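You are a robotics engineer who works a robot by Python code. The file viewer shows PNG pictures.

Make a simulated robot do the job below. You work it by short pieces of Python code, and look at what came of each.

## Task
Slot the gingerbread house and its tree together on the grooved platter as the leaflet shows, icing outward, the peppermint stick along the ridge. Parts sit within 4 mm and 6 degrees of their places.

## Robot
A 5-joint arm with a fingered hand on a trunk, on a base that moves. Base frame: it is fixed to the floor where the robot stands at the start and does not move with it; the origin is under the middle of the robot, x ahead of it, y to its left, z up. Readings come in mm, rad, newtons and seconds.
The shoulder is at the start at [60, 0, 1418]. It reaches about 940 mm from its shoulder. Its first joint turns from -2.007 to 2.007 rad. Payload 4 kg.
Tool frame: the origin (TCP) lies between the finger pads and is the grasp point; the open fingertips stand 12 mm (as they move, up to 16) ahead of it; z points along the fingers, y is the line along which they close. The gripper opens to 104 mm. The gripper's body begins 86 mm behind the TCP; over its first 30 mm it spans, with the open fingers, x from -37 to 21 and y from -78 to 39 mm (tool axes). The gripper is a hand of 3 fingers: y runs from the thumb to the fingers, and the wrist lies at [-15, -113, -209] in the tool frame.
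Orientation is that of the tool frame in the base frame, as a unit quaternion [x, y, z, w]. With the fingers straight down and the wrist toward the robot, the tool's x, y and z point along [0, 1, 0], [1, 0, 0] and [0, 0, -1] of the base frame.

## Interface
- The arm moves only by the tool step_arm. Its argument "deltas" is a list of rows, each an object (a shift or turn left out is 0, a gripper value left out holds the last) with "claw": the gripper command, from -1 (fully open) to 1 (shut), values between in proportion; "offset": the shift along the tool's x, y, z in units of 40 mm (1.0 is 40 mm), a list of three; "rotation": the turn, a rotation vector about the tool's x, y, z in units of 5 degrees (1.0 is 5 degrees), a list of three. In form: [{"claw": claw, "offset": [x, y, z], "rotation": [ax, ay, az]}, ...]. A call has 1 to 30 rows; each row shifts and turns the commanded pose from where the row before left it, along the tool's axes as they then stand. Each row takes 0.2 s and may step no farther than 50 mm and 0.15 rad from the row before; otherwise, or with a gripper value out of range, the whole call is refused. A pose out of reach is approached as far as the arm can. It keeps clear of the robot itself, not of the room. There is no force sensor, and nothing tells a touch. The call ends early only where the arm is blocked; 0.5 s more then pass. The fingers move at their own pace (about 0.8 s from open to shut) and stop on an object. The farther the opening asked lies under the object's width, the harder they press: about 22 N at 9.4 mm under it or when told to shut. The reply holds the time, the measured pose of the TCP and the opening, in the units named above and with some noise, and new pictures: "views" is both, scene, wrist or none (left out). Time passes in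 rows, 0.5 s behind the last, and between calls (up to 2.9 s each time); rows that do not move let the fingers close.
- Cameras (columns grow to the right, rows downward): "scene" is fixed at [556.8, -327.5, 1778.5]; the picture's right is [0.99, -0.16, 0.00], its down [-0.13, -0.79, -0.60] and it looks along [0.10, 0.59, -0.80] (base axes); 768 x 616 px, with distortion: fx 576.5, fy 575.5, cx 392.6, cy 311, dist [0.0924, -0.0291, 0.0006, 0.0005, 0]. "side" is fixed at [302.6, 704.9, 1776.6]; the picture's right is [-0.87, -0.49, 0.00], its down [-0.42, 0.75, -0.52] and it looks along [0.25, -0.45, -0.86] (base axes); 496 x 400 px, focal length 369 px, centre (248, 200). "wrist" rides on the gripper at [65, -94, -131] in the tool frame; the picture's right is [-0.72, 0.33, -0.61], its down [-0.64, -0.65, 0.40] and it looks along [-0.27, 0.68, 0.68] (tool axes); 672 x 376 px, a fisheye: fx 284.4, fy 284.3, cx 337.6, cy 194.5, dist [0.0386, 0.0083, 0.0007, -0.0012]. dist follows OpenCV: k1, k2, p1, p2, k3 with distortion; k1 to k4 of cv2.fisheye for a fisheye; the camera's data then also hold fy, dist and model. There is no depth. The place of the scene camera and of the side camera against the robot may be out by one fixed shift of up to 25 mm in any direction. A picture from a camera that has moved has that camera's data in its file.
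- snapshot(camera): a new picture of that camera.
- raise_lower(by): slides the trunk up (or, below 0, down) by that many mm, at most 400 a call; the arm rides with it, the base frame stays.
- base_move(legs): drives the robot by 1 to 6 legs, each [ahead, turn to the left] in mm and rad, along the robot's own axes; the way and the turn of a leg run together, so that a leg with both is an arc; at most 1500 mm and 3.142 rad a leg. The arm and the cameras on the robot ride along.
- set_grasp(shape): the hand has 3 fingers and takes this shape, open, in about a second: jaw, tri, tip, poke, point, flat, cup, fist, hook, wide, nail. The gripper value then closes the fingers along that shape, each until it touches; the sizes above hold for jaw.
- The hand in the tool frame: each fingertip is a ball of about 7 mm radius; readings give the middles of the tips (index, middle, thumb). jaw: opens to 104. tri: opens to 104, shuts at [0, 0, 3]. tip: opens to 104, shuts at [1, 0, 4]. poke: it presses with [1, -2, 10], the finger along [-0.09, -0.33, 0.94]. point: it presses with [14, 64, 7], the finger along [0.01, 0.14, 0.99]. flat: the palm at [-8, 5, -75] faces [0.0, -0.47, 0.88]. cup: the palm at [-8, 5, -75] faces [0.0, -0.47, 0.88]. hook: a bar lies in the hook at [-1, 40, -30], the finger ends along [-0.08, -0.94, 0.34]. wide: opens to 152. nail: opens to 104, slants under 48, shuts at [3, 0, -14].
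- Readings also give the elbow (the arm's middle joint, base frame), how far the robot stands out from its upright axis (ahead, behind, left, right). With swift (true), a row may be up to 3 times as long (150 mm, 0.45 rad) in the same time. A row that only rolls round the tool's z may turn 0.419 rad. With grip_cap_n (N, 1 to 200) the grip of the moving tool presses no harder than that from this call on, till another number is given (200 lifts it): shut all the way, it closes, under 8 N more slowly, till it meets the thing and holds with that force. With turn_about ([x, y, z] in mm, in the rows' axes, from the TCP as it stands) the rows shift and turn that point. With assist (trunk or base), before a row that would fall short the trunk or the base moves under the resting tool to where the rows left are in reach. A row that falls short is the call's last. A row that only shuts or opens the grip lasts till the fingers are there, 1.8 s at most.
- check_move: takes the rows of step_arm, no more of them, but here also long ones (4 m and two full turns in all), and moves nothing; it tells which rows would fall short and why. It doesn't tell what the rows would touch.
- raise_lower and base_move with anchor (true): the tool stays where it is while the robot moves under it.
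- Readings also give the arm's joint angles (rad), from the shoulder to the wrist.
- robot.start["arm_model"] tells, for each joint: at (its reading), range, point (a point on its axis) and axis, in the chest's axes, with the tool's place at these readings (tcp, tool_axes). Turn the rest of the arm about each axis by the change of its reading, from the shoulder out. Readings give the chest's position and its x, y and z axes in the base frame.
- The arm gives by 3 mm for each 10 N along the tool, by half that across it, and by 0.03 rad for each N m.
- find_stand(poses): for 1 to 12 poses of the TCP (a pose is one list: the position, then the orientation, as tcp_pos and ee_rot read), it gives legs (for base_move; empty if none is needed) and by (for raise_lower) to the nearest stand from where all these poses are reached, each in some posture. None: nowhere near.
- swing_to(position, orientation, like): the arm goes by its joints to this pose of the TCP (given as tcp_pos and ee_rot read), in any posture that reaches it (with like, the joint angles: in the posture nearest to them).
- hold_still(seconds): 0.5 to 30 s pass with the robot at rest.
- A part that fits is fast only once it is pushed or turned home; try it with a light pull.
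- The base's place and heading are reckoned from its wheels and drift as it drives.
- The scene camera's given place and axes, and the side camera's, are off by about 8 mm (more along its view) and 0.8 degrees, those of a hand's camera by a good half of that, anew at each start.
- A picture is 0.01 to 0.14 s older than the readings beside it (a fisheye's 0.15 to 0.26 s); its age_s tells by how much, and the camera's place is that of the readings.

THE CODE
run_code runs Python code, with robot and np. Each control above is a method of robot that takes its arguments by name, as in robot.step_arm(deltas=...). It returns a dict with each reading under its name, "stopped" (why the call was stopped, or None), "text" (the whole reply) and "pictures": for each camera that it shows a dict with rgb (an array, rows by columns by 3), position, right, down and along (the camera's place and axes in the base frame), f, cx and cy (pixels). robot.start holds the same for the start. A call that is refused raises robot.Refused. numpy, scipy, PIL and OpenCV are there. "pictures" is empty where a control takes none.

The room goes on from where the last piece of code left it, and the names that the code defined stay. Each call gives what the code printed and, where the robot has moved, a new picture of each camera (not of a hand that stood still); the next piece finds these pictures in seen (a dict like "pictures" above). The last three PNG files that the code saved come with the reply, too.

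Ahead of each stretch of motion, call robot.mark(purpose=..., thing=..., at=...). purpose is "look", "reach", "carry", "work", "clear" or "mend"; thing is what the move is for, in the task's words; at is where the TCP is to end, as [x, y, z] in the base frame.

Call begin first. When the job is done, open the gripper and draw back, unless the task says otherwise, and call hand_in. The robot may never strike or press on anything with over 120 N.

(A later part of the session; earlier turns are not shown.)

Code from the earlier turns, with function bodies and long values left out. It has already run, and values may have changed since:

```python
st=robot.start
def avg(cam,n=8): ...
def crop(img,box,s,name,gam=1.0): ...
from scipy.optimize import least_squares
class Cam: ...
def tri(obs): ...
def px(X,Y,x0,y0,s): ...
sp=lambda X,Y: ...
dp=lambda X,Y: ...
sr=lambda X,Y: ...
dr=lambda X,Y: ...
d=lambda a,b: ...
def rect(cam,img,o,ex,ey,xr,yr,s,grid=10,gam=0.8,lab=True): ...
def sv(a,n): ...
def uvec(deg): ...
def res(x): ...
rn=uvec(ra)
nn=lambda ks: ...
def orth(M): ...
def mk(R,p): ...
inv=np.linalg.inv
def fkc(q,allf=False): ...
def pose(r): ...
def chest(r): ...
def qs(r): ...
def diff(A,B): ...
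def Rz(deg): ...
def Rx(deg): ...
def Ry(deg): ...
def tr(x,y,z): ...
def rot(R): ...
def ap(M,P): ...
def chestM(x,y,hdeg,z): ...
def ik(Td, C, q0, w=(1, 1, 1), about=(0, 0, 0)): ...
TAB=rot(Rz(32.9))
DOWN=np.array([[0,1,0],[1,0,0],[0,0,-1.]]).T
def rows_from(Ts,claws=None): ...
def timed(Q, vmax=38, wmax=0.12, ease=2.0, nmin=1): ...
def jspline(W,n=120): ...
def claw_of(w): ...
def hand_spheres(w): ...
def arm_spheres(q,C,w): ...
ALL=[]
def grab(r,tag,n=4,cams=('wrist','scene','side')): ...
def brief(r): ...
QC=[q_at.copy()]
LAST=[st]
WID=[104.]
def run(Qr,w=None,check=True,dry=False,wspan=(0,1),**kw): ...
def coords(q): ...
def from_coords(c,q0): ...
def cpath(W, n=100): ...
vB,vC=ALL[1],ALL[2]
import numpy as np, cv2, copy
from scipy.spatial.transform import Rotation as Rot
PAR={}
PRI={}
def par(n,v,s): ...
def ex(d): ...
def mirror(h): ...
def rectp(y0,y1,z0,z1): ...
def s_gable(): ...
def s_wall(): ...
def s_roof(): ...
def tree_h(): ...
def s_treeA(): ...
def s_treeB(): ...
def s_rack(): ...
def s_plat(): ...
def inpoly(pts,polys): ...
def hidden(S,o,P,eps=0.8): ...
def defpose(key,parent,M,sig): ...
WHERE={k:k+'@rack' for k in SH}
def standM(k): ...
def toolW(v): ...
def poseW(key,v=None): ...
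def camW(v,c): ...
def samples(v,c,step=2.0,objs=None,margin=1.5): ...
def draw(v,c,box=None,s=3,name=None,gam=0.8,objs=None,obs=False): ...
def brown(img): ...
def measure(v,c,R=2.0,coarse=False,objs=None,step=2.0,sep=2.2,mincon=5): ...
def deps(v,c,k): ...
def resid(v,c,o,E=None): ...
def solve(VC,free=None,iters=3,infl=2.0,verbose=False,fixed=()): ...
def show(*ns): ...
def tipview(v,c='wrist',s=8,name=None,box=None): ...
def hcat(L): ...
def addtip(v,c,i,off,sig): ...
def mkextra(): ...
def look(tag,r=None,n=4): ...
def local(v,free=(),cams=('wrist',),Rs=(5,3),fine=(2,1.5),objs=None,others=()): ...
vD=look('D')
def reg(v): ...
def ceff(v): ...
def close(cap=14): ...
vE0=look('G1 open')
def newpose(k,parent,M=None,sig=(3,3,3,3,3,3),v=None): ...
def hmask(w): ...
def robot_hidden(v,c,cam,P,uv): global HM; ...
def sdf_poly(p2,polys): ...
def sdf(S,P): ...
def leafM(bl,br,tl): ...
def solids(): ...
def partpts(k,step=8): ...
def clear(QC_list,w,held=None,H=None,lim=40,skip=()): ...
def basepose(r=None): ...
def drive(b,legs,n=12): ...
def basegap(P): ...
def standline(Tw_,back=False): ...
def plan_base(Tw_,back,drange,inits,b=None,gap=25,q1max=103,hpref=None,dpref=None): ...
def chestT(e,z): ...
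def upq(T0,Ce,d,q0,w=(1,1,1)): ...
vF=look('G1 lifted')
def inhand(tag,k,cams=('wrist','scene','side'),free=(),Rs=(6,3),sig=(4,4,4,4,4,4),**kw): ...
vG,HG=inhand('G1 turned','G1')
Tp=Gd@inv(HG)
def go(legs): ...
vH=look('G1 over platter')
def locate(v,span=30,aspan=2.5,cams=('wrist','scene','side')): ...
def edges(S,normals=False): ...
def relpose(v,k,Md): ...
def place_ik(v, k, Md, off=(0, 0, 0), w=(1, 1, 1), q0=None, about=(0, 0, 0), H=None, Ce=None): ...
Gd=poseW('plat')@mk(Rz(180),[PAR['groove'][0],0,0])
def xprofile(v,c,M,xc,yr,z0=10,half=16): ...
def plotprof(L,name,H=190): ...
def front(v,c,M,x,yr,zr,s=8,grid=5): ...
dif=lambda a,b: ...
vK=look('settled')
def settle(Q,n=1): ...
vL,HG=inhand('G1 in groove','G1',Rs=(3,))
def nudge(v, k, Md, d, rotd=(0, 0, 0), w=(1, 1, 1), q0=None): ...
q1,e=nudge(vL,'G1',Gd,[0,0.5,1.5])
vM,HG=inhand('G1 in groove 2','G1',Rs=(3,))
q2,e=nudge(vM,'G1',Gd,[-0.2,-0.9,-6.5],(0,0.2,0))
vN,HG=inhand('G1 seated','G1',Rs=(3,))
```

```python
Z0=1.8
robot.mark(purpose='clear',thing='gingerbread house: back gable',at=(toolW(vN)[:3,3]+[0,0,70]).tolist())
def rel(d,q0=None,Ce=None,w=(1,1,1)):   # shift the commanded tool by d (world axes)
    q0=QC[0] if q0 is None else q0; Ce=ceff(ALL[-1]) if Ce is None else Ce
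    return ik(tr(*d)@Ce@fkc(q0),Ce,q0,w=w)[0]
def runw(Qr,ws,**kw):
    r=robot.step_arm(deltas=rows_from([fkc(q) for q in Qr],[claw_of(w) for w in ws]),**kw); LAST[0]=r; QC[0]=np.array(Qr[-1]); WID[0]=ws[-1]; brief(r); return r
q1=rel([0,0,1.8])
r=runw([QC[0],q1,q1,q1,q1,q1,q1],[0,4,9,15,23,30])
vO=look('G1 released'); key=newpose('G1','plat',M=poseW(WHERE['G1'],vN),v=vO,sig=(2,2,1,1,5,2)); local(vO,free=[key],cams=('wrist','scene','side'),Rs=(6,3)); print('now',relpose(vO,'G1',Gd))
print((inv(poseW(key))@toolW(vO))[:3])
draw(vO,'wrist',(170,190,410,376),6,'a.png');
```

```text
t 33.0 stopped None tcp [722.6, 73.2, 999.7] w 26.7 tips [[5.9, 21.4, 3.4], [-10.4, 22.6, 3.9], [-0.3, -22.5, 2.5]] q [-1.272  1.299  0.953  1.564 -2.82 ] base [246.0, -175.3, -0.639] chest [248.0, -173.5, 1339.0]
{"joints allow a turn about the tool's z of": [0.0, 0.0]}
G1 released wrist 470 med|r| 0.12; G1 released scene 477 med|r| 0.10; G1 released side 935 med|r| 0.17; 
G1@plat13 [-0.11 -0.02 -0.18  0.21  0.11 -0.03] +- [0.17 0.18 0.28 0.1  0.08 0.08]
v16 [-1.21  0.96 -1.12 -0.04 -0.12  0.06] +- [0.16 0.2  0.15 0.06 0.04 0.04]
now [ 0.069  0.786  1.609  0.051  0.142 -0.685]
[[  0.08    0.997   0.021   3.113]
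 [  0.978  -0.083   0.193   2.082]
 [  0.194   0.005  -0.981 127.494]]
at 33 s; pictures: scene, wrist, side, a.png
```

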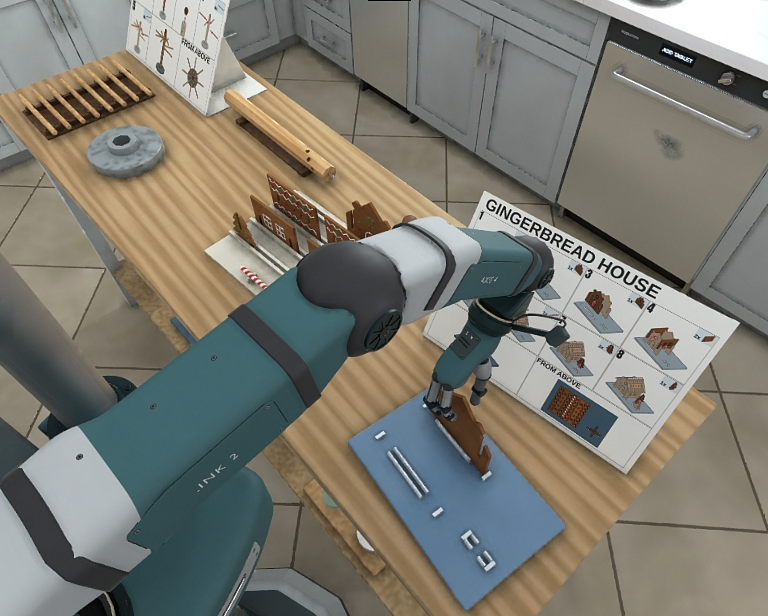

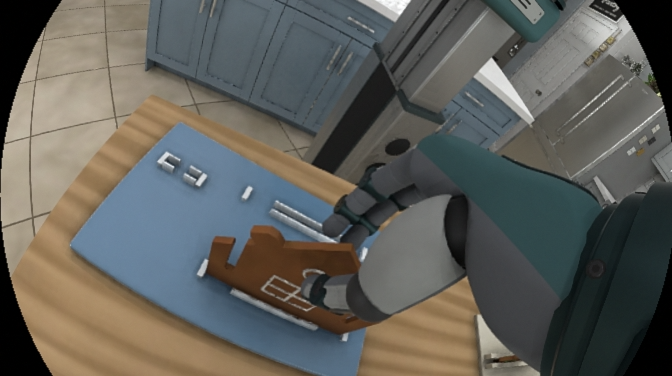

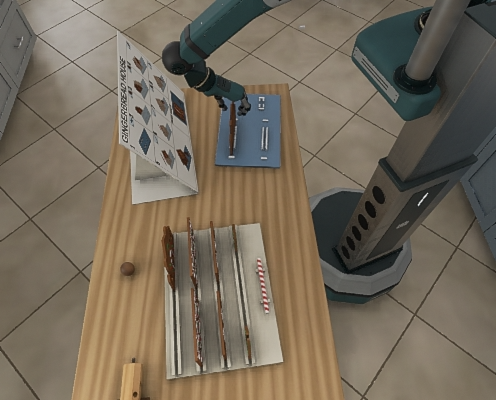

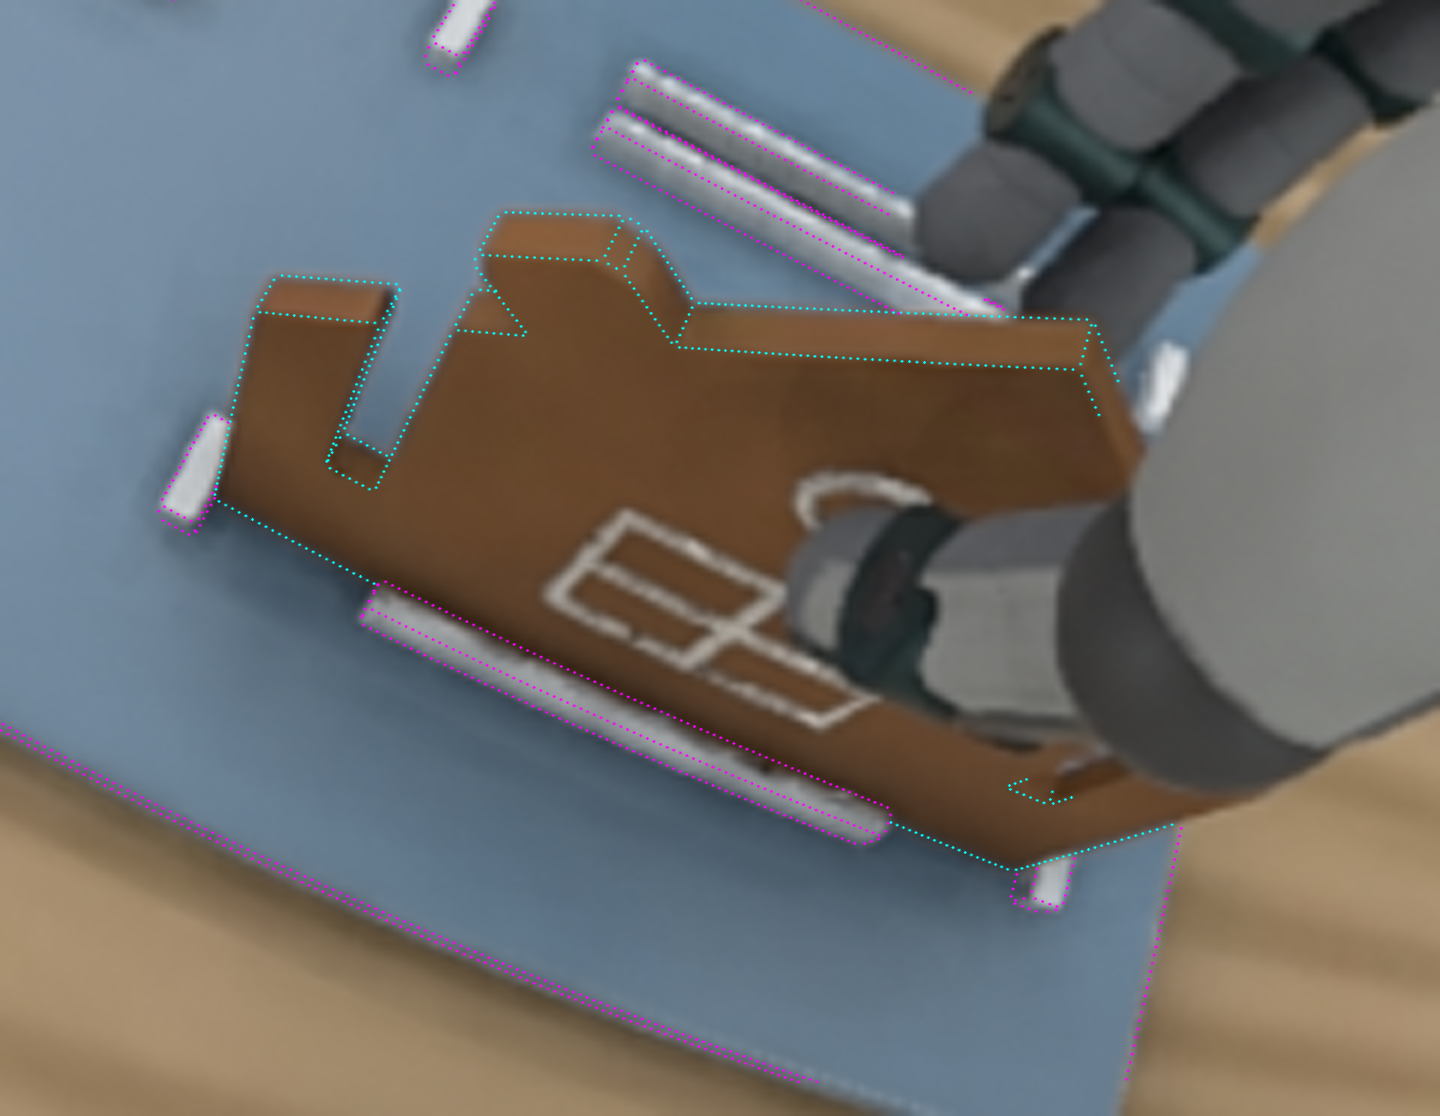

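```python
def basechest(r=None):
    r=r or LAST[0]; b=basepose(r); return chestT(b,r['chest position'][2])
def graspT(k,p,theta,yaw=-3.5,back=False):
    # tool pose in the part's frame; p: middle of the pinch on the part's mid-plane
    R=(Rz(180) if back else np.eye(3))@Rz(yaw)@DOWN@Ry(theta); return mk(R,np.array(p,float)-R@np.array([-1.2,-2.5,3.6]))
def pick_ik(k,p,Ce,q0,dz=0,yaw=-3.5,back=False,theta=0,off=(0,0,0)):
    Tw_=poseW(WHERE[k])@tr(off[0],off[1],off[2]+dz)@graspT(k,p,theta,yaw,back); q,e=ik(Tw_,Ce,q0,w=(1,0.001,1),about=(-1.2,-2.5,3.6)); return q,e
Ce=ceff(vO); print(diff(basechest(),Ce))
pG=[0,0,124.5]
for dz in (0,60):
    qh,e=pick_ik('G2',pG,Ce,[-1.7,1.4,0.6,0.4,0.6],dz,theta=25); print(qh,e,clear([(qh,Ce)],30,lim=60))
q1=rel([0,0,55],Ce=Ce); c1=coords(q1); c2=coords(qh); cm=c1*0.6+c2*0.4; cm[2]=max(c1[2],c2[2])+45; cm[3:]=c1[3:]*0.45+c2[3:]*0.55
c3=c1*0.08+c2*0.92; c3[2]=c2[2]+25; c3[3:]=c1[3:]*0.03+c2[3:]*0.97
Q=cpath([QC[0],q1,('c',cm),qh]); Qr=timed(Q,wmax=0.2,vmax=40); print(len(Qr),clear([(q,Ce) for q in Qr],32,lim=70))
print(np.array([ap(inv(TAB),(Ce@fkc(q))[:3,3]) for q in Qr[::3]]).round(0))
```

```text
[-0.019  1.602 -1.61   0.284 -0.072 -0.066]
[-1.72   1.444  0.705  0.253  0.626] [-0.    -0.     0.    -0.    -1.531  0.   ] {'hand-G2': (9.6, 0, 22), 'hand-R1': (29.7, 0, 22)}
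[-1.72   1.298  0.819  0.285  0.626] [-0.    -0.     0.    -0.    -1.535  0.   ] {'hand-G2': (31.9, 0, 11)}
26 {'hand-G1': (9.9, 0, 22), 'hand-G2': (32.5, 25, 11)}
[[ 638. -336. 1000.]
 [ 641. -329. 1069.]
 [ 657. -291. 1086.]
 [ 674. -252. 1095.]
 [ 693. -209. 1100.]
 [ 715. -158. 1101.]
 [ 743.  -93. 1096.]
 [ 777.  -16. 1082.]
 [ 813.   67. 1060.]]
at 33 s; pictures: none, as the robot has not moved
```

```python
q1=rel([0,0,62],Ce=Ce); Q=cpath([QC[0],rel([0,0,35],Ce=Ce),q1,('c',cm),qh]); Qr=timed(Q,wmax=0.19,vmax=34,ease=2.5); print(len(Qr),clear([(q,Ce) for q in Qr],32,lim=70))
def run(Qr,w=None,check=True,wspan=(0,1),**kw):
    Ts=[fkc(q) for q in Qr]; n=len(Ts)-1; cl=None
    if w is not None:
        t=np.clip((np.arange(1,n+1)/n-wspan[0])/(wspan[1]-wspan[0]),0,1); cl=claw_of(WID[0]+(w-WID[0])*t)
    rows=rows_from(Ts,cl); assert n<=30,n
    if check:
        c=robot.check_move(deltas=rows)
        if c.get('would fall short'): raise RuntimeError(c['text'])
    r=robot.step_arm(deltas=rows,**kw); LAST[0]=r
    if w is not None: WID[0]=w
    QC[0]=np.array(Qr[-1]); brief(r); print(' q err (deg)',np.degrees(qs(r)-QC[0])); return r
def brief(r):
    print('t',r['time'],'stopped',r['stopped'],'tcp',r['tcp_pos'],'w',r['grip_width'],'tips',r['fingertips'],'q',qs(r),'chest z',r['chest position'][2])
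    ex_=[k for k in r if k not in st and not k.startswith('joints allow')]
    if ex_: print({k:r[k] for k in ex_})
def show(*ns):
    print('; '.join('%s %s'%(n,PAR[n].round(2)) for n in ns))
_solve=solve
def local(v,free=(),cams=('wrist',),Rs=(5,3),fine=(2,1.5),objs=None,others=()):
    F=set(free)|{'v%d'%v['id']}; vc=[(v,c) for c in cams]; oc=list(others)
    for R in Rs:
        for c in cams: measure(v,c,R if c=='wrist' else max(2,R/2),coarse=True,objs=objs)
        solve(vc+oc,free=lambda n:n in F,iters=2)
    for i,R in enumerate(fine):
        for c in cams: measure(v,c,R,objs=objs)
        solve(vc+oc,free=lambda n:n in F,iters=2,verbose=(i==len(fine)-1))
    show(*sorted(F))
robot.mark(purpose='reach',thing='gingerbread house: front gable',at=ap(poseW(WHERE['G2']),[0,0,128]).tolist())
r=run(settle(Qr),w=34,swift=True)
vP=look('over G2'); PRI['v%d'%vP['id']][1][:]=[2,2,2,.2,.2,.2]; local(vP)
print('tool in G2',(inv(poseW(WHERE['G2']))@toolW(vP))[:3])
draw(vP,'wrist',(100,160,480,376),4,'a.png');
```

```text
27 {'hand-G1': (9.9, 0, 22), 'hand-G2': (32.5, 26, 11)}
t 38.7 stopped None tcp [644.5, 515.9, 1054.7] w 30.9 tips [[5.6, 23.7, 4.6], [-10.5, 25.1, 3.8], [0.9, -25.0, 3.0]] q [-1.721  1.295  0.826  0.281  0.627] chest z 1339.0
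 q err (deg) [-0.033 -0.147  0.386 -0.222  0.063]
over G2 wrist 1346 med|r| 0.15; 
v17 [-1.21  2.01 -0.77 -0.03 -0.16  0.11]
tool in G2 [[  0.059   0.998   0.02    5.457]
 [  0.918  -0.062   0.391  -3.273]
 [  0.391  -0.005  -0.92  185.609]]
at 39 s; pictures: scene, wrist, side, a.png
```

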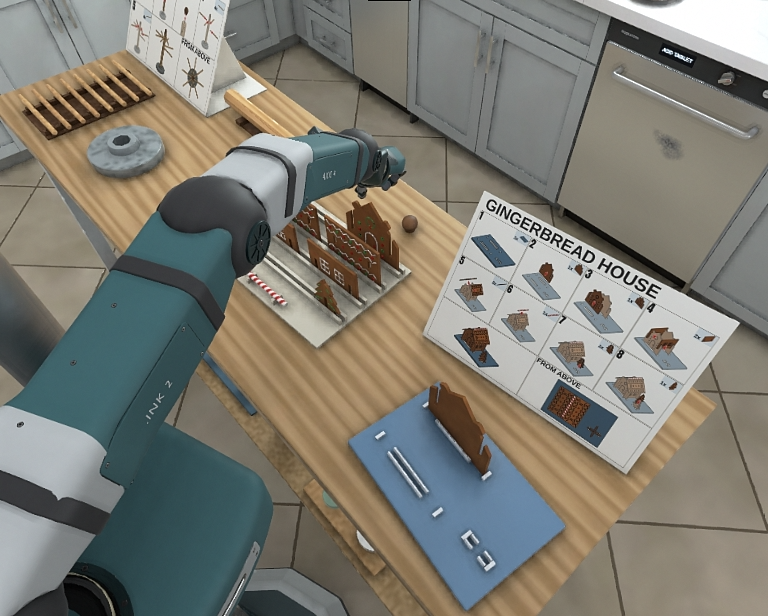

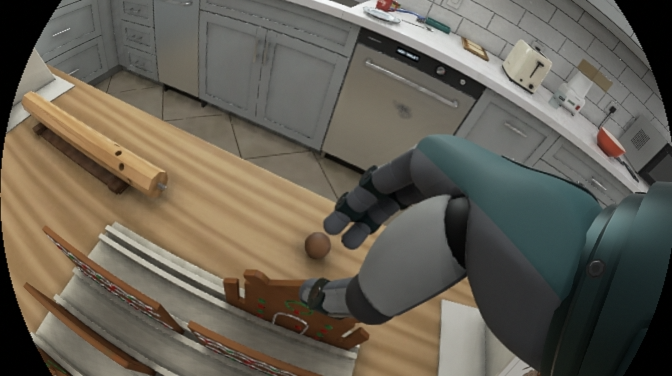

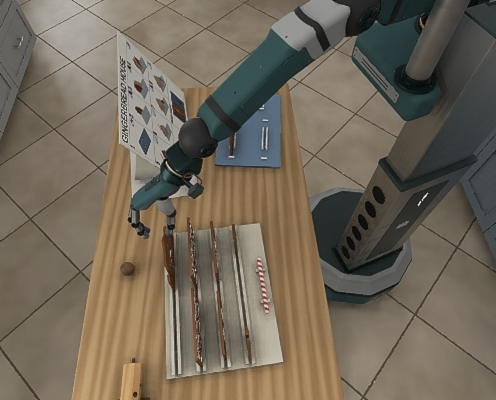

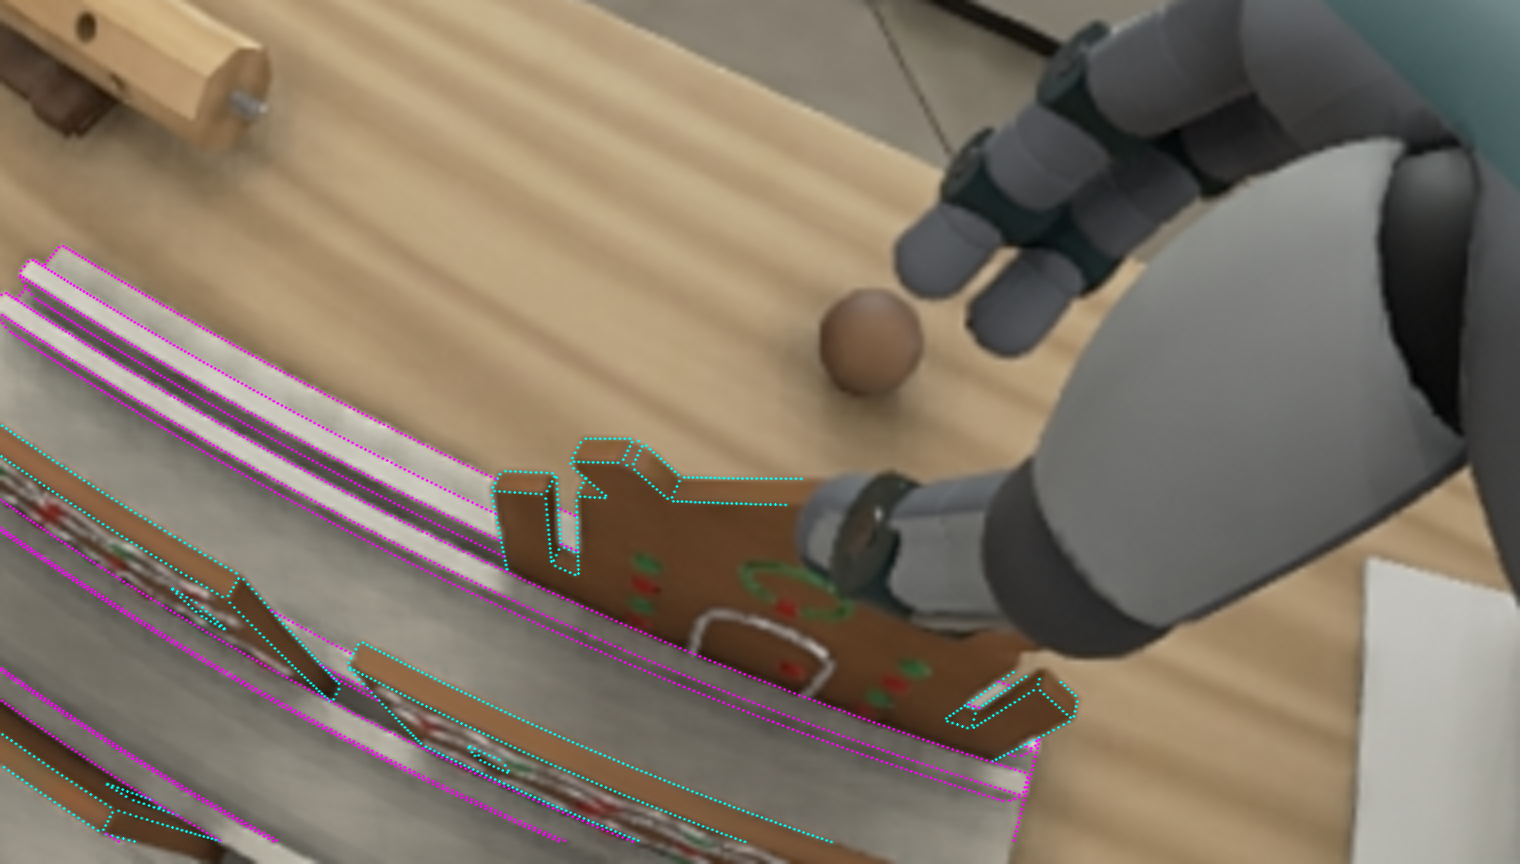

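```python
def descend(v,k,p,theta,dzs=(25,0),w=22,cap=22,yaw=-3.5,back=False,vmax=16):
    Ce=ceff(v); W=[QC[0]]
    for dz in dzs:
        q,e=pick_ik(k,p,Ce,W[-1],dz,yaw,back,theta); W.append(q)
    Qr=timed(cpath(W),vmax=vmax,ease=2); print('resid',e,clear([(q,Ce) for q in Qr],w,lim=25)); return Qr
Qr=descend(vP,'G2',pG,23.5); r=run(Qr,w=22)
r=close(22)
vQ=look('G2 shut'); key=newpose('G2','rack',v=vQ); local(vQ,free=[key],Rs=(4,))
HG=inv(toolW(vQ))@poseW(key); print('tool in G2',inv(HG)[:3])
tipview(vQ,name='a.png',box=(150,160,420,376),s=5);
```

```text
resid [-0.    -0.    -0.    -0.    -0.106  0.   ] {'hand-G2': (5.6, 4, 22)}
t 40.3 stopped None tcp [638.9, 514.6, 998.7] w 21.0 tips [[5.6, 17.4, 4.6], [-11.2, 18.3, 4.1], [-0.1, -19.9, 2.9]] q [-1.724  1.426  0.738  0.23   0.63 ] chest z 1339.0
 q err (deg) [ 0.079 -0.057  0.156 -0.14  -0.051]
t 42.6 stopped None tcp [640.1, 517.3, 998.6] w 0.7 tips [[3.5, 6.0, 3.2], [-9.7, 6.6, 5.0], [-0.3, -8.5, 3.1]] q [-1.726  1.429  0.731  0.232  0.63 ] chest z 1339.0
G2 shut wrist 809 med|r| 0.42; 
G2@rack14 [-2.66  2.68  1.96  0.73  0.39 -0.17]; v18 [-0.74  0.24 -1.42 -0.16 -0.06 -0.13]
tool in G2 [[  0.046   0.998   0.032   2.145]
 [  0.921  -0.055   0.386  -1.168]
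 [  0.387   0.012  -0.922 128.264]]
at 43 s; pictures: scene, wrist, side, a.png
```

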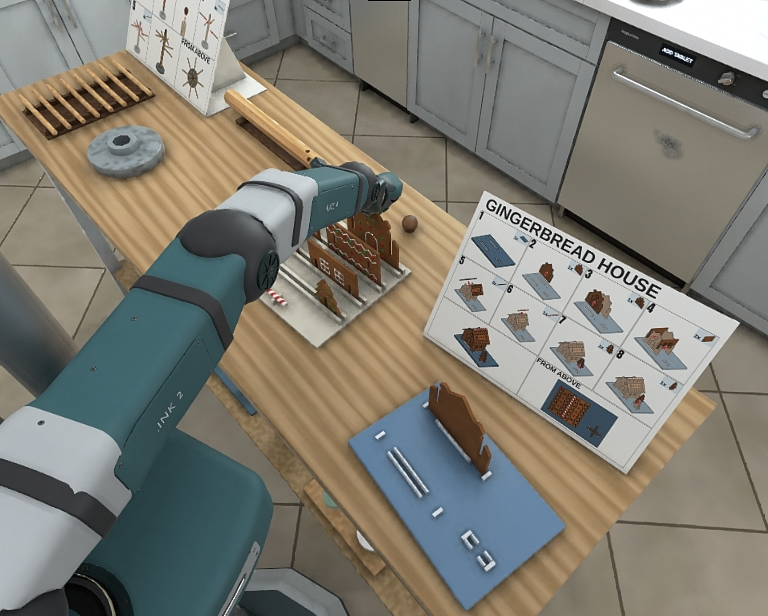

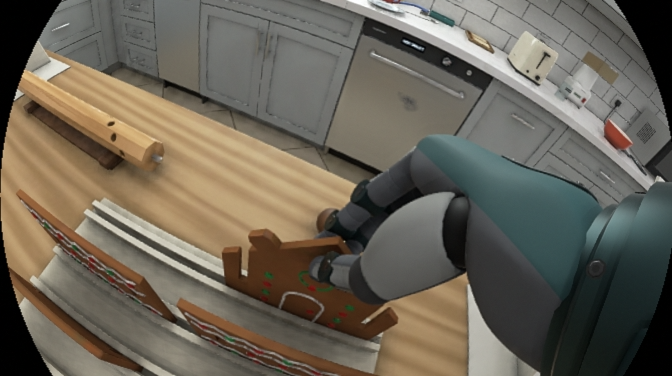

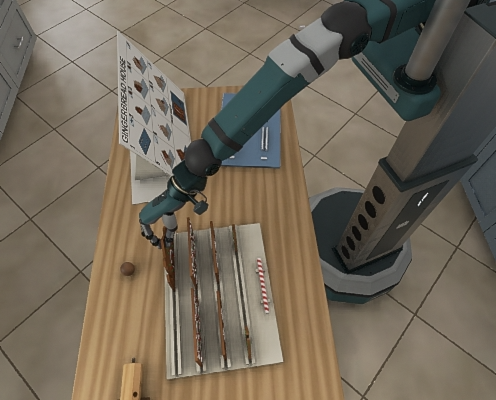

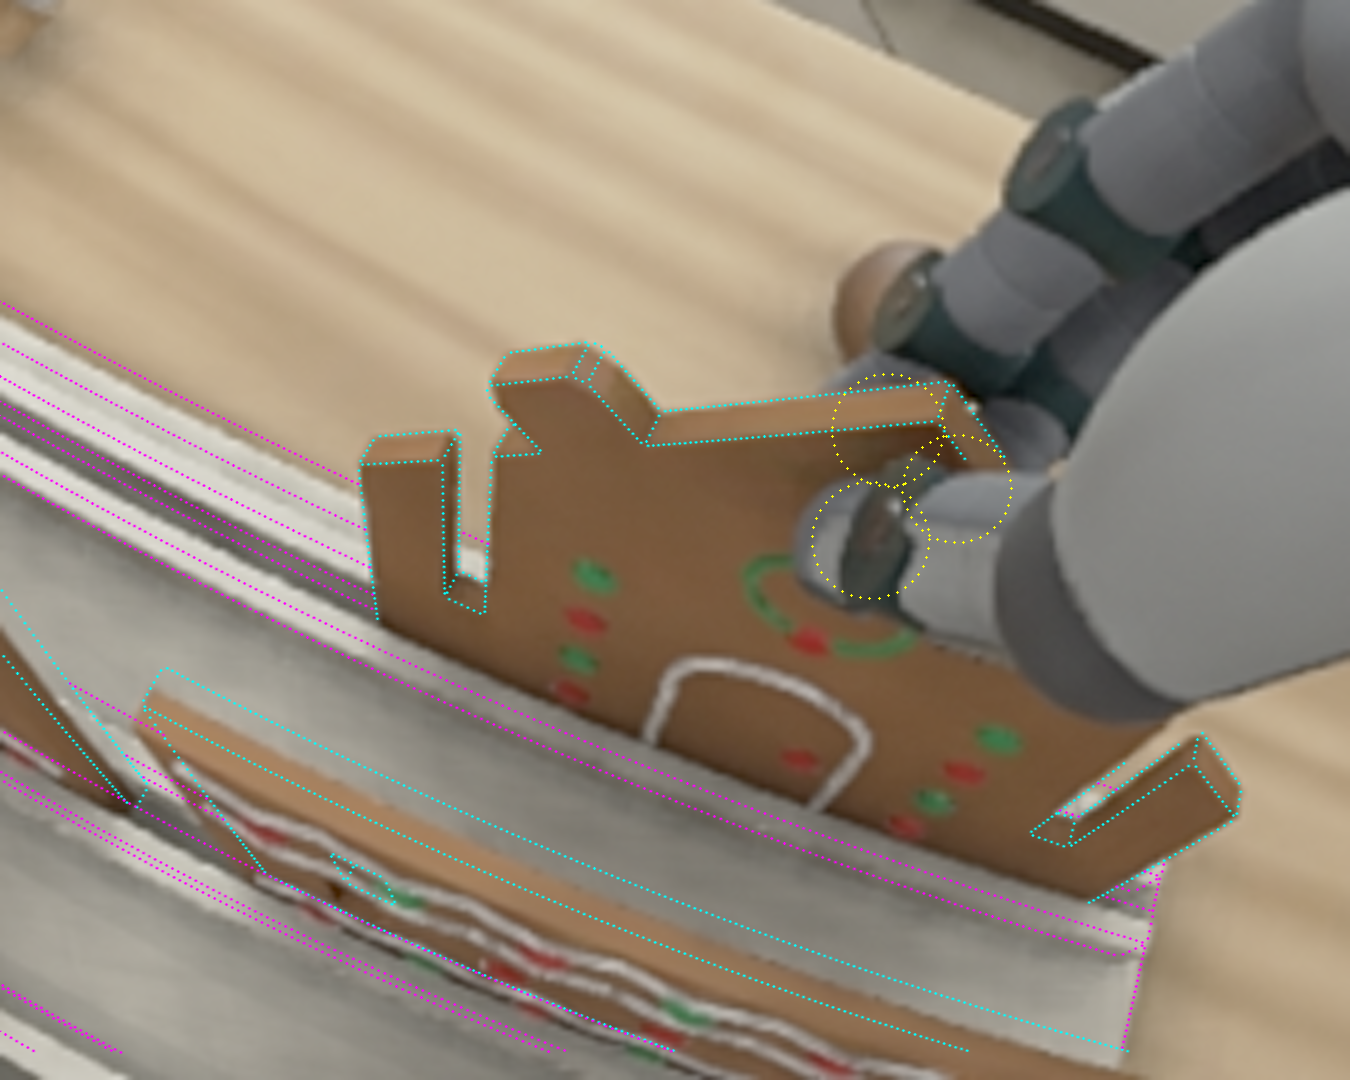

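```python
VC=[(ALL[0],'wrist'),(vB,'wrist'),(vC,'wrist'),(ALL[0],'scene'),(ALL[0],'side'),(vD,'wrist'),(vE0,'wrist'),(vF,'wrist'),(vF,'scene'),(vG,'wrist'),(vG,'scene'),(vH,'wrist'),(vH,'scene'),(vH,'side'),(vK,'wrist'),(vK,'scene'),(vO,'wrist'),(vO,'scene'),(vP,'wrist')]
PRI['v%d'%vP['id']][1][:]=[.8,.8,.8,.08,.08,.08]
solve(VC,iters=2); show('mount','stand1','plat','rack',*['v%d'%v['id'] for v in (vH,vK,vO,vP)])
PAR['v%d'%vQ['id']][:]=0; PAR[key][:]=0; locate(vQ,span=5,aspan=0,cams=('wrist',)); local(vQ,free=[key,'stand1'],Rs=(3,),others=[(vP,'wrist'),(vO,'wrist')])
HG=inv(toolW(vQ))@poseW(key); print('tool in G2',inv(HG)[:3])
draw(vQ,'wrist',(100,160,420,376),4,'a.png');
```

```text
mount [ 1.77 -3.9   0.73 -0.25  0.03  0.48]; stand1 [-6.94 -2.99 -0.82]; plat [ 4.14  0.77  0.85 -0.    0.01 -0.29]; rack [ 4.76  3.02 -0.62  0.01 -0.01  0.21]; v8 [ 0.41  0.18  0.66 -0.01  0.01 -0.04]; v12 [-0.11 -0.64 -0.39 -0.02 -0.05 -0.03]; v16 [-0.79  1.06 -0.7  -0.03 -0.08  0.02]; v17 [-0.59  0.45 -0.3   0.01 -0.1  -0.01]
located [ 2.5 -0.5] -0.2
G2 shut wrist 1622 med|r| 0.13; over G2 wrist 1346 med|r| 0.14; G1 released wrist 470 med|r| 0.13; 
G2@rack14 [ 0.34  2.62  1.51  0.7   0.43 -0.42]; stand1 [-6.95 -2.98 -0.82]; v18 [-0.09  1.7  -0.32 -0.14 -0.06  0.04]
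tool in G2 [[  0.048   0.998   0.032   1.853]
 [  0.92   -0.056   0.387  -1.09 ]
 [  0.388   0.011  -0.922 128.714]]
at 43 s; pictures: a.png
```

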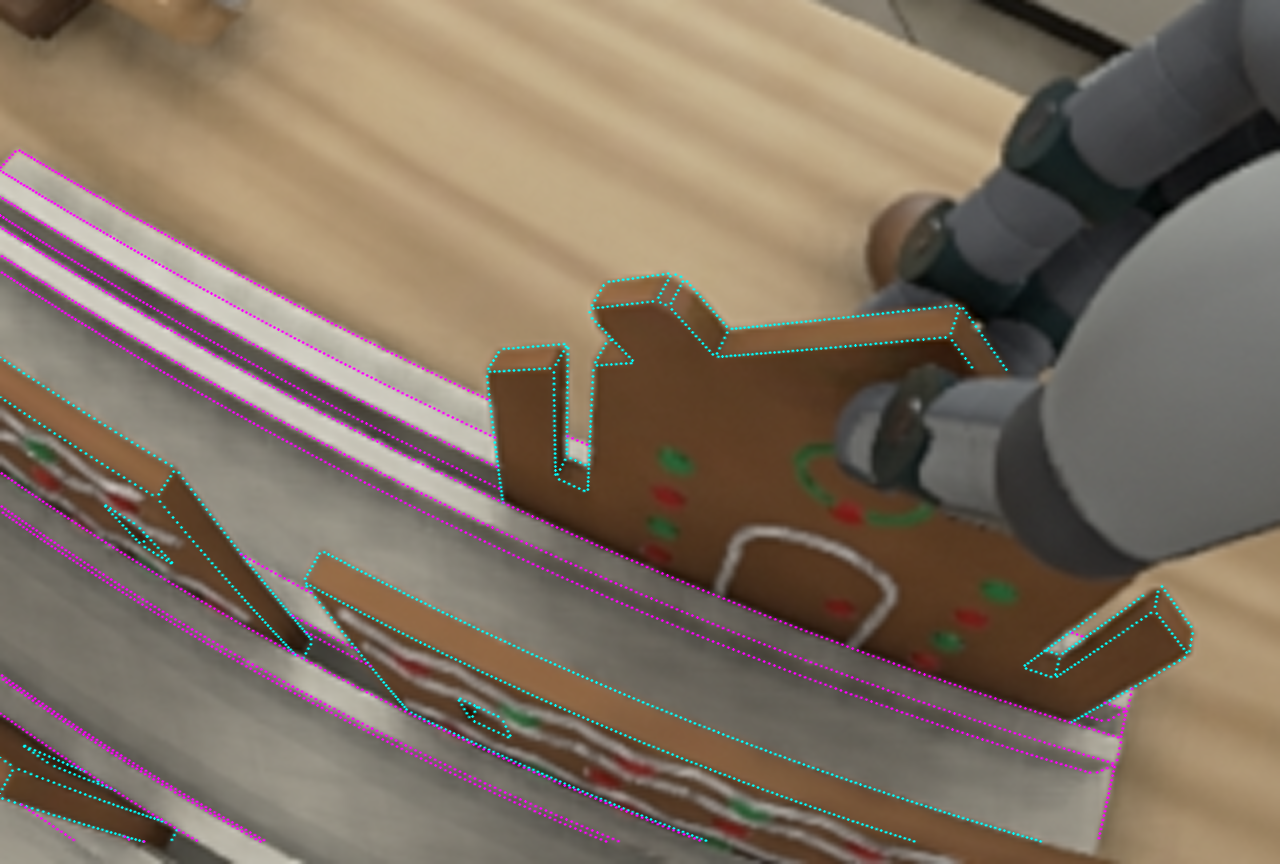

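```python
PLw=poseW('plat'); gx=PAR['groove'][0]
g1=inv(PLw)@poseW(WHERE['G1']); print('G1 in platter',g1[:3,3],np.degrees(Rot.from_matrix(Rz(180)@g1[:3,:3]).as_rotvec()))
G2d=PLw@mk(Rz(-0.3),[-gx,-0.2,Z0-0.2]); Tp=G2d@inv(HG)
legs,P=plan_base(Tp,False,(250,600),[[[150,-.2]]],gap=33)
Cp=chestT(P[-1],1339); qcarry,e=ik(tr(0,0,110)@PLw@tr(-15,0,0)@inv(PLw)@Tp,Cp,QC[0],w=(1,1,0.01)); print(qcarry,e)
Ce=ceff(vQ); newpose('G2','tool',v=vQ,sig=(4,4,4,4,4,4))
W=[QC[0],rel([0,0,30],Ce=Ce),rel([0,0,85],Ce=Ce),rel(np.r_[-15*rn[:2],135],Ce=Ce)]
c1=coords(W[-1]);c2=coords(qcarry);cm=c1*.6+c2*.4;cm[2]=c1[2]+8
Q=cpath(W+[('c',cm),qcarry]); Qr=timed(Q,vmax=28,ease=2.5); print(len(Qr),clear([(q,Ce) for q in Qr[3:]],3,'G2',HG,lim=60))
print(clear([(qcarry,chestT(e_,1339)) for e_ in P],3,'G2',HG,lim=80))
print(np.array([ap(inv(TAB),(Ce@fkc(q))[:3,3]) for q in Qr[::3]]).round(0))
```

```text
G1 in platter [49.732 -0.77   1.544] [ 0.033  0.114 -0.674]
legs [[135.117, -0.303]] end [ 129.5 -411.7  -87.7] az 16.8 wrist dist 292 wrist z 1187 lat 11.2 gap -4.0
[-1.872  0.592  1.879  1.017  2.556] [ -0.     -0.     -0.      0.016   0.003 120.423]
27 {'part-table': (54.9, 0), 'part-R1': (34.0, 4), 'part-R2': (50.2, 4), 'part-rack': (34.3, 0), 'part-W1': (55.7, 6), 'part-TB': (54.7, 8)}
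{'part-G1': (64.1, 12)}
[[ 818.   76.  999.]
 [ 818.   76. 1047.]
 [ 808.   76. 1126.]
 [ 752.   53. 1140.]
 [ 704.   32. 1141.]
 [ 652.    9. 1141.]
 [ 596.  -16. 1137.]
 [ 539.  -41. 1128.]
 [ 480.  -67. 1115.]]
at 43 s; pictures: none, as the robot has not moved
```

```python
legs,P=plan_base(Tp,False,(290,600),[[[0,-.4],[150,0.1]],[[80,-.5],[80,.3]]],gap=33,q1max=106)
Cp=chestT(P[-1],1339); qcarry,e=ik(tr(0,0,110)@PLw@tr(-10,0,0)@inv(PLw)@Tp,Cp,[-1.7,0.8,1.8,-0.1,0.6]); print(qcarry,e)
print(ik(Tp,Cp,qcarry))
c2=coords(qcarry);cm=c1*.6+c2*.4;cm[2]=c1[2]+8
Q=cpath(W+[('c',cm),qcarry]); Qr=timed(Q,vmax=28,ease=2.5); print(len(Qr),clear([(q,Ce) for q in Qr[3:]],3,'G2',HG,lim=60))
print(clear([(qcarry,chestT(e_,1339)) for e_ in P],3,'G2',HG,lim=80))
print(np.array([ap(inv(TAB),(Ce@fkc(q))[:3,3]) for q in Qr[::3]]).round(0))
```

```text
legs [[-72.702, -0.358], [226.988, 0.029]] end [  92.  -435.2  -89.2] az 16.8 wrist dist 336 wrist z 1187 lat 0.0 gap 33.0
[-1.858  0.472  2.371 -0.454  0.609] [ 0.     0.     0.     0.183  0.215 -0.151]
(array([-1.85 ,  0.838,  2.241, -0.691,  0.603]), array([ 0.   ,  0.   ,  0.   ,  0.001,  0.001, -0.001]))
21 {'part-table': (55.1, 0), 'part-R1': (35.4, 5), 'part-R2': (50.5, 4), 'part-rack': (34.6, 0), 'part-W1': (58.9, 7), 'part-TB': (49.2, 9)}
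{}
[[ 818.   76.  999.]
 [ 818.   76. 1047.]
 [ 808.   76. 1127.]
 [ 739.   54. 1140.]
 [ 662.   28. 1141.]
 [ 586.    2. 1133.]
 [ 511.  -23. 1117.]]
at 43 s; pictures: none, as the robot has not moved
```

```python
legs,P=plan_base(Tp,False,(290,600),[[[0,-.38],[155,0.05]]],gap=21,q1max=107)
Cp=chestT(P[-1],1339); qcarry,e=ik(tr(0,0,110)@PLw@tr(-10,0,0)@inv(PLw)@Tp,Cp,[-1.7,0.8,1.8,-0.1,0.6]); print(qcarry,e)
c2=coords(qcarry);cm=c1*.6+c2*.4;cm[2]=c1[2]+8
Q=cpath(W+[('c',cm),qcarry]); Qr=timed(Q,vmax=28,ease=2.5); print(len(Qr),clear([(q,Ce) for q in Qr[3:]],3,'G2',HG,lim=60))
robot.mark(purpose='carry',thing='gingerbread house: front gable',at=Tp[:3,3].tolist())
r=run(settle(Qr))
vR,HG=inhand('G2 lifted','G2',cams=('wrist',))
Tp=G2d@inv(HG); legs,P=plan_base(Tp,False,(290,600),[[[0,-.38],[155,0.05]]],gap=21,q1max=107)
print(clear([(QC[0],chestT(e_,1339)) for e_ in P],3,'G2',HG,lim=80))
draw(vR,'wrist',(100,160,420,376),4,'a.png');
```

```text
legs [[0.0, -0.341], [152.299, -0.003]] end [ 104.  -431.8  -90. ] az 16.8 wrist dist 325 wrist z 1187 lat 0.0 gap 21.0
[-1.874  0.456  2.408 -0.475  0.61 ] [ 0.     0.     0.     0.188  0.22  -0.154]
21 {'part-table': (56.5, 0), 'part-R1': (35.7, 5), 'part-R2': (49.8, 4), 'part-rack': (35.9, 0), 'part-W1': (59.0, 7), 'part-TB': (49.1, 9)}
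Traceback (most recent call last):
  File "code43", line 7, in <module>
    r=run(settle(Qr))
  File "code38", line 10, in run
    if c.get('would fall short'): raise RuntimeError(c['text'])
                                  ^^^^^^^^^^^^^^^^^^^^^^^^^^^^^
RuntimeError: would fall short: row 15, 16, 17, 18, 19, 20 (row 15: the arm would meet the robot's body; short by 26.0 mm and 0.017 rad; no clear posture reaches the last pose from here; with assist the robot looks for a place from which the rows are in reach)
fingertips at the last pose, as now bent (base frame): [[419.0, 244.0, 1109.0], [428.0, 237.0, 1103.0], [411.0, 231.0, 1108.0]]
at 43 s; pictures: scene, wrist, side
```

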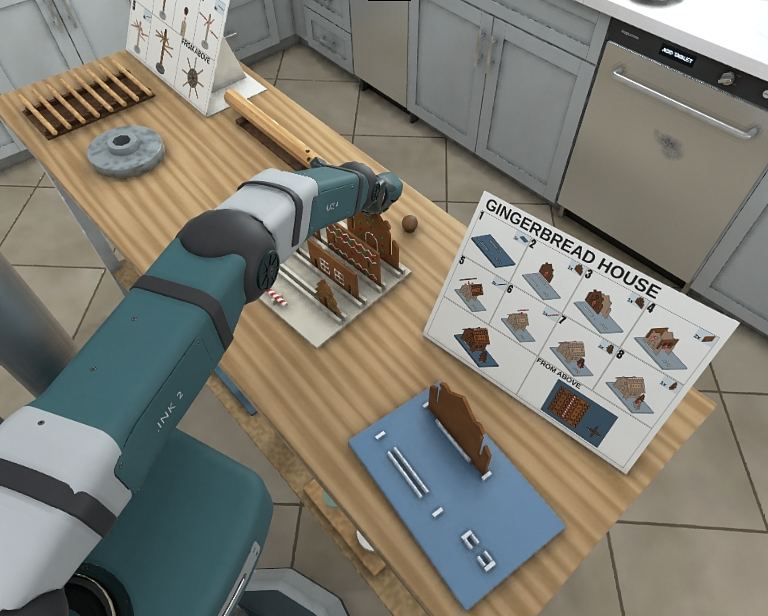

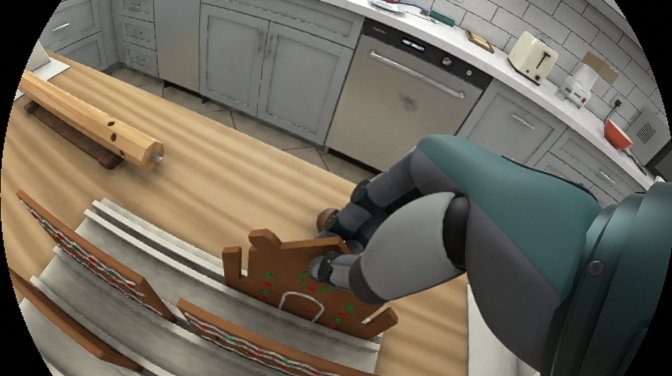

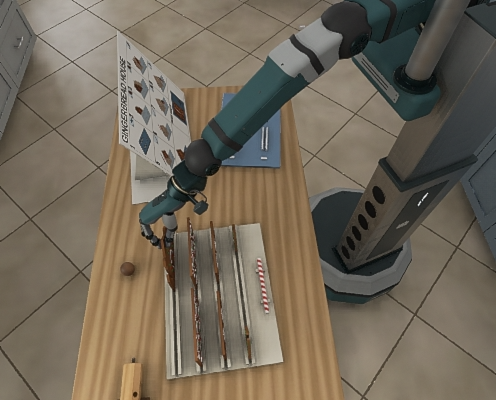

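```python
def okpose(q):
    Q=np.linspace(QC[0],q,24); c=robot.check_move(deltas=rows_from([fkc(x) for x in Q])); s_=c.get('would fall short')
    return s_ is None or 'no clear posture' not in s_, s_
def qfrom(q1,rw,zw,pitch,roll):
    q=np.array([q1,1.0,1.5,0,roll]); 
    def f(x):
        p=fkc(np.r_[q1,x,0,0],True)[1][3]; return [np.hypot(p[0]-60,p[1])-rw,p[2]-zw]
    q[1:3]=least_squares(f,[1.0,1.5]).x; q[3]=pitch-q[1]-q[2]; return q
for zw in (-40,-150,-260):
    for q1 in (-1.87,-1.72,-1.57,-1.3):
        print(zw,q1,[(rw,int(okpose(qfrom(q1,rw,zw,2.4,0.6))[0])) for rw in (300,340,380,420,460)])
```

```text
-40 -1.87 [(300, 0), (340, 0), (380, 1), (420, 1), (460, 1)]
-40 -1.72 [(300, 1), (340, 1), (380, 1), (420, 1), (460, 1)]
-40 -1.57 [(300, 1), (340, 1), (380, 1), (420, 1), (460, 1)]
-40 -1.3 [(300, 1), (340, 1), (380, 1), (420, 1), (460, 1)]
-150 -1.87 [(300, 1), (340, 1), (380, 1), (420, 1), (460, 1)]
-150 -1.72 [(300, 1), (340, 1), (380, 1), (420, 1), (460, 1)]
-150 -1.57 [(300, 1), (340, 1), (380, 1), (420, 1), (460, 1)]
-150 -1.3 [(300, 1), (340, 1), (380, 1), (420, 1), (460, 1)]
-260 -1.87 [(300, 1), (340, 1), (380, 1), (420, 1), (460, 1)]
-260 -1.72 [(300, 1), (340, 1), (380, 1), (420, 1), (460, 1)]
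-260 -1.57 [(300, 1), (340, 1), (380, 1), (420, 1), (460, 1)]
-260 -1.3 [(300, 1), (340, 1), (380, 1), (420, 1), (460, 1)]
at 43 s; pictures: scene, wrist, side
```

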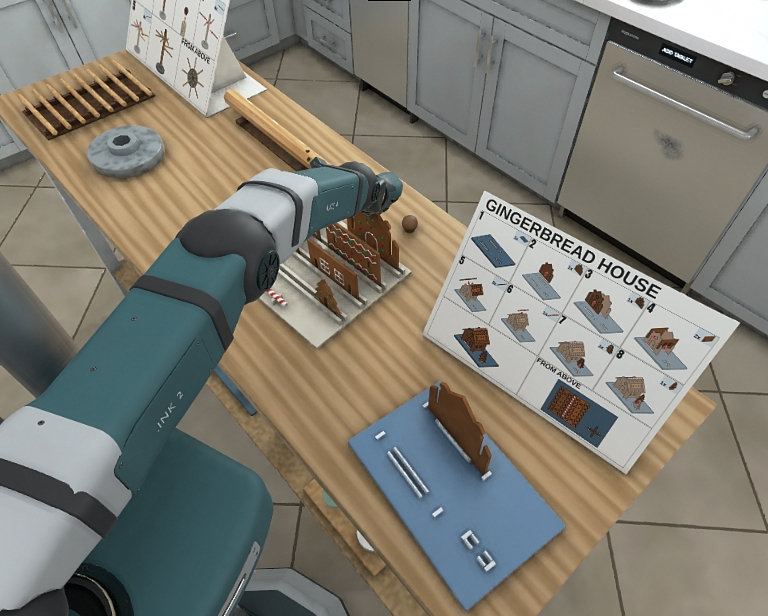

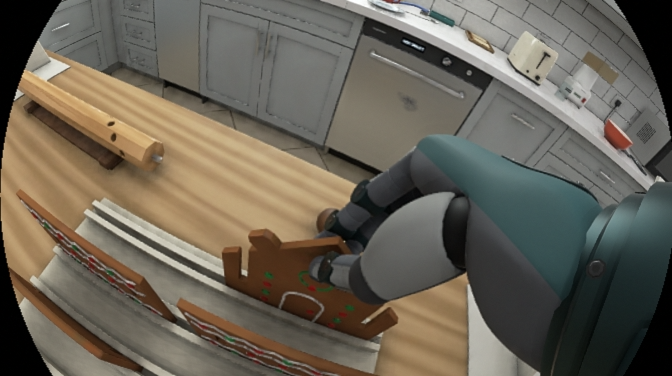

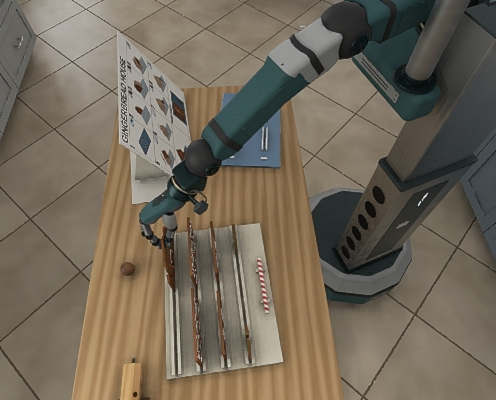

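```python
legs,P=plan_base(Tp,False,(290,600),[[[0,-.5],[155,0.3]]],gap=22,q1max=97)
Cp=chestT(P[-1],1339); qcarry,e=ik(tr(0,0,100)@PLw@tr(-5,0,0)@inv(PLw)@Tp,Cp,[-1.7,0.8,1.8,-0.1,0.6]); print(qcarry,e)
c1=coords(W[-1]);c2=coords(qcarry);cm=c1*.6+c2*.4;cm[2]=c1[2]+8
Q=cpath(W+[('c',cm),qcarry]); Qr=timed(Q,vmax=28,ease=2.5); print(len(Qr),clear([(q,Ce) for q in Qr[3:]],3,'G2',HG,lim=60))
r=run(settle(Qr))
vR,HG=inhand('G2 lifted','G2',cams=('wrist',))
Tp=G2d@inv(HG); legs,P=plan_base(Tp,False,(290,600),[legs],gap=22,q1max=97)
print(clear([(QC[0],chestT(e_,1339)) for e_ in P],3,'G2',HG,lim=80))
draw(vR,'wrist',(100,160,420,376),3,'a.png');
```

```text
legs [[-6.542, -0.477], [156.485, 0.305]] end [ 106.2 -428.9  -80.2] az 16.8 wrist dist 312 wrist z 1187 lat 0.0 gap 22.0
[-1.697  0.479  2.431 -0.521  0.607] [ 0.     0.     0.     0.097  0.114 -0.08 ]
21 {'part-table': (56.1, 0), 'part-R1': (35.7, 5), 'part-R2': (52.5, 4), 'part-rack': (35.5, 0), 'part-W1': (59.3, 7), 'part-TB': (47.2, 10)}
t 47.6 stopped None tcp [487.9, 202.0, 1100.2] w 0.6 tips [[3.8, 8.1, 3.6], [-10.5, 6.6, 3.2], [0.9, -8.0, 3.4]] q [-1.702  0.485  2.431 -0.531  0.607] chest z 1339.0
 q err (deg) [-0.262  0.36   0.024 -0.599  0.026]
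G2 lifted wrist 1169 med|r| 0.13; 
G2@tool16 [  3.    -0.18 -10.05   0.89   3.8    0.75]; v19 [ 0.61  2.89 -0.34 -0.18  0.05 -0.04]
tool in G2 [[  0.034   0.995   0.098 -10.345]
 [  0.926  -0.069   0.372   1.314]
 [  0.376   0.078  -0.923 138.383]]
legs [[-6.697, -0.484], [124.887, 0.26]] end [ 101.8 -397.5  -83.2] az 13.8 wrist dist 290 wrist z 1189 lat -0.0 gap 22.0
{'part-plat': (79.8, 9), 'part-G1': (71.3, 12)}
at 48 s; pictures: scene, wrist, side, a.png
```

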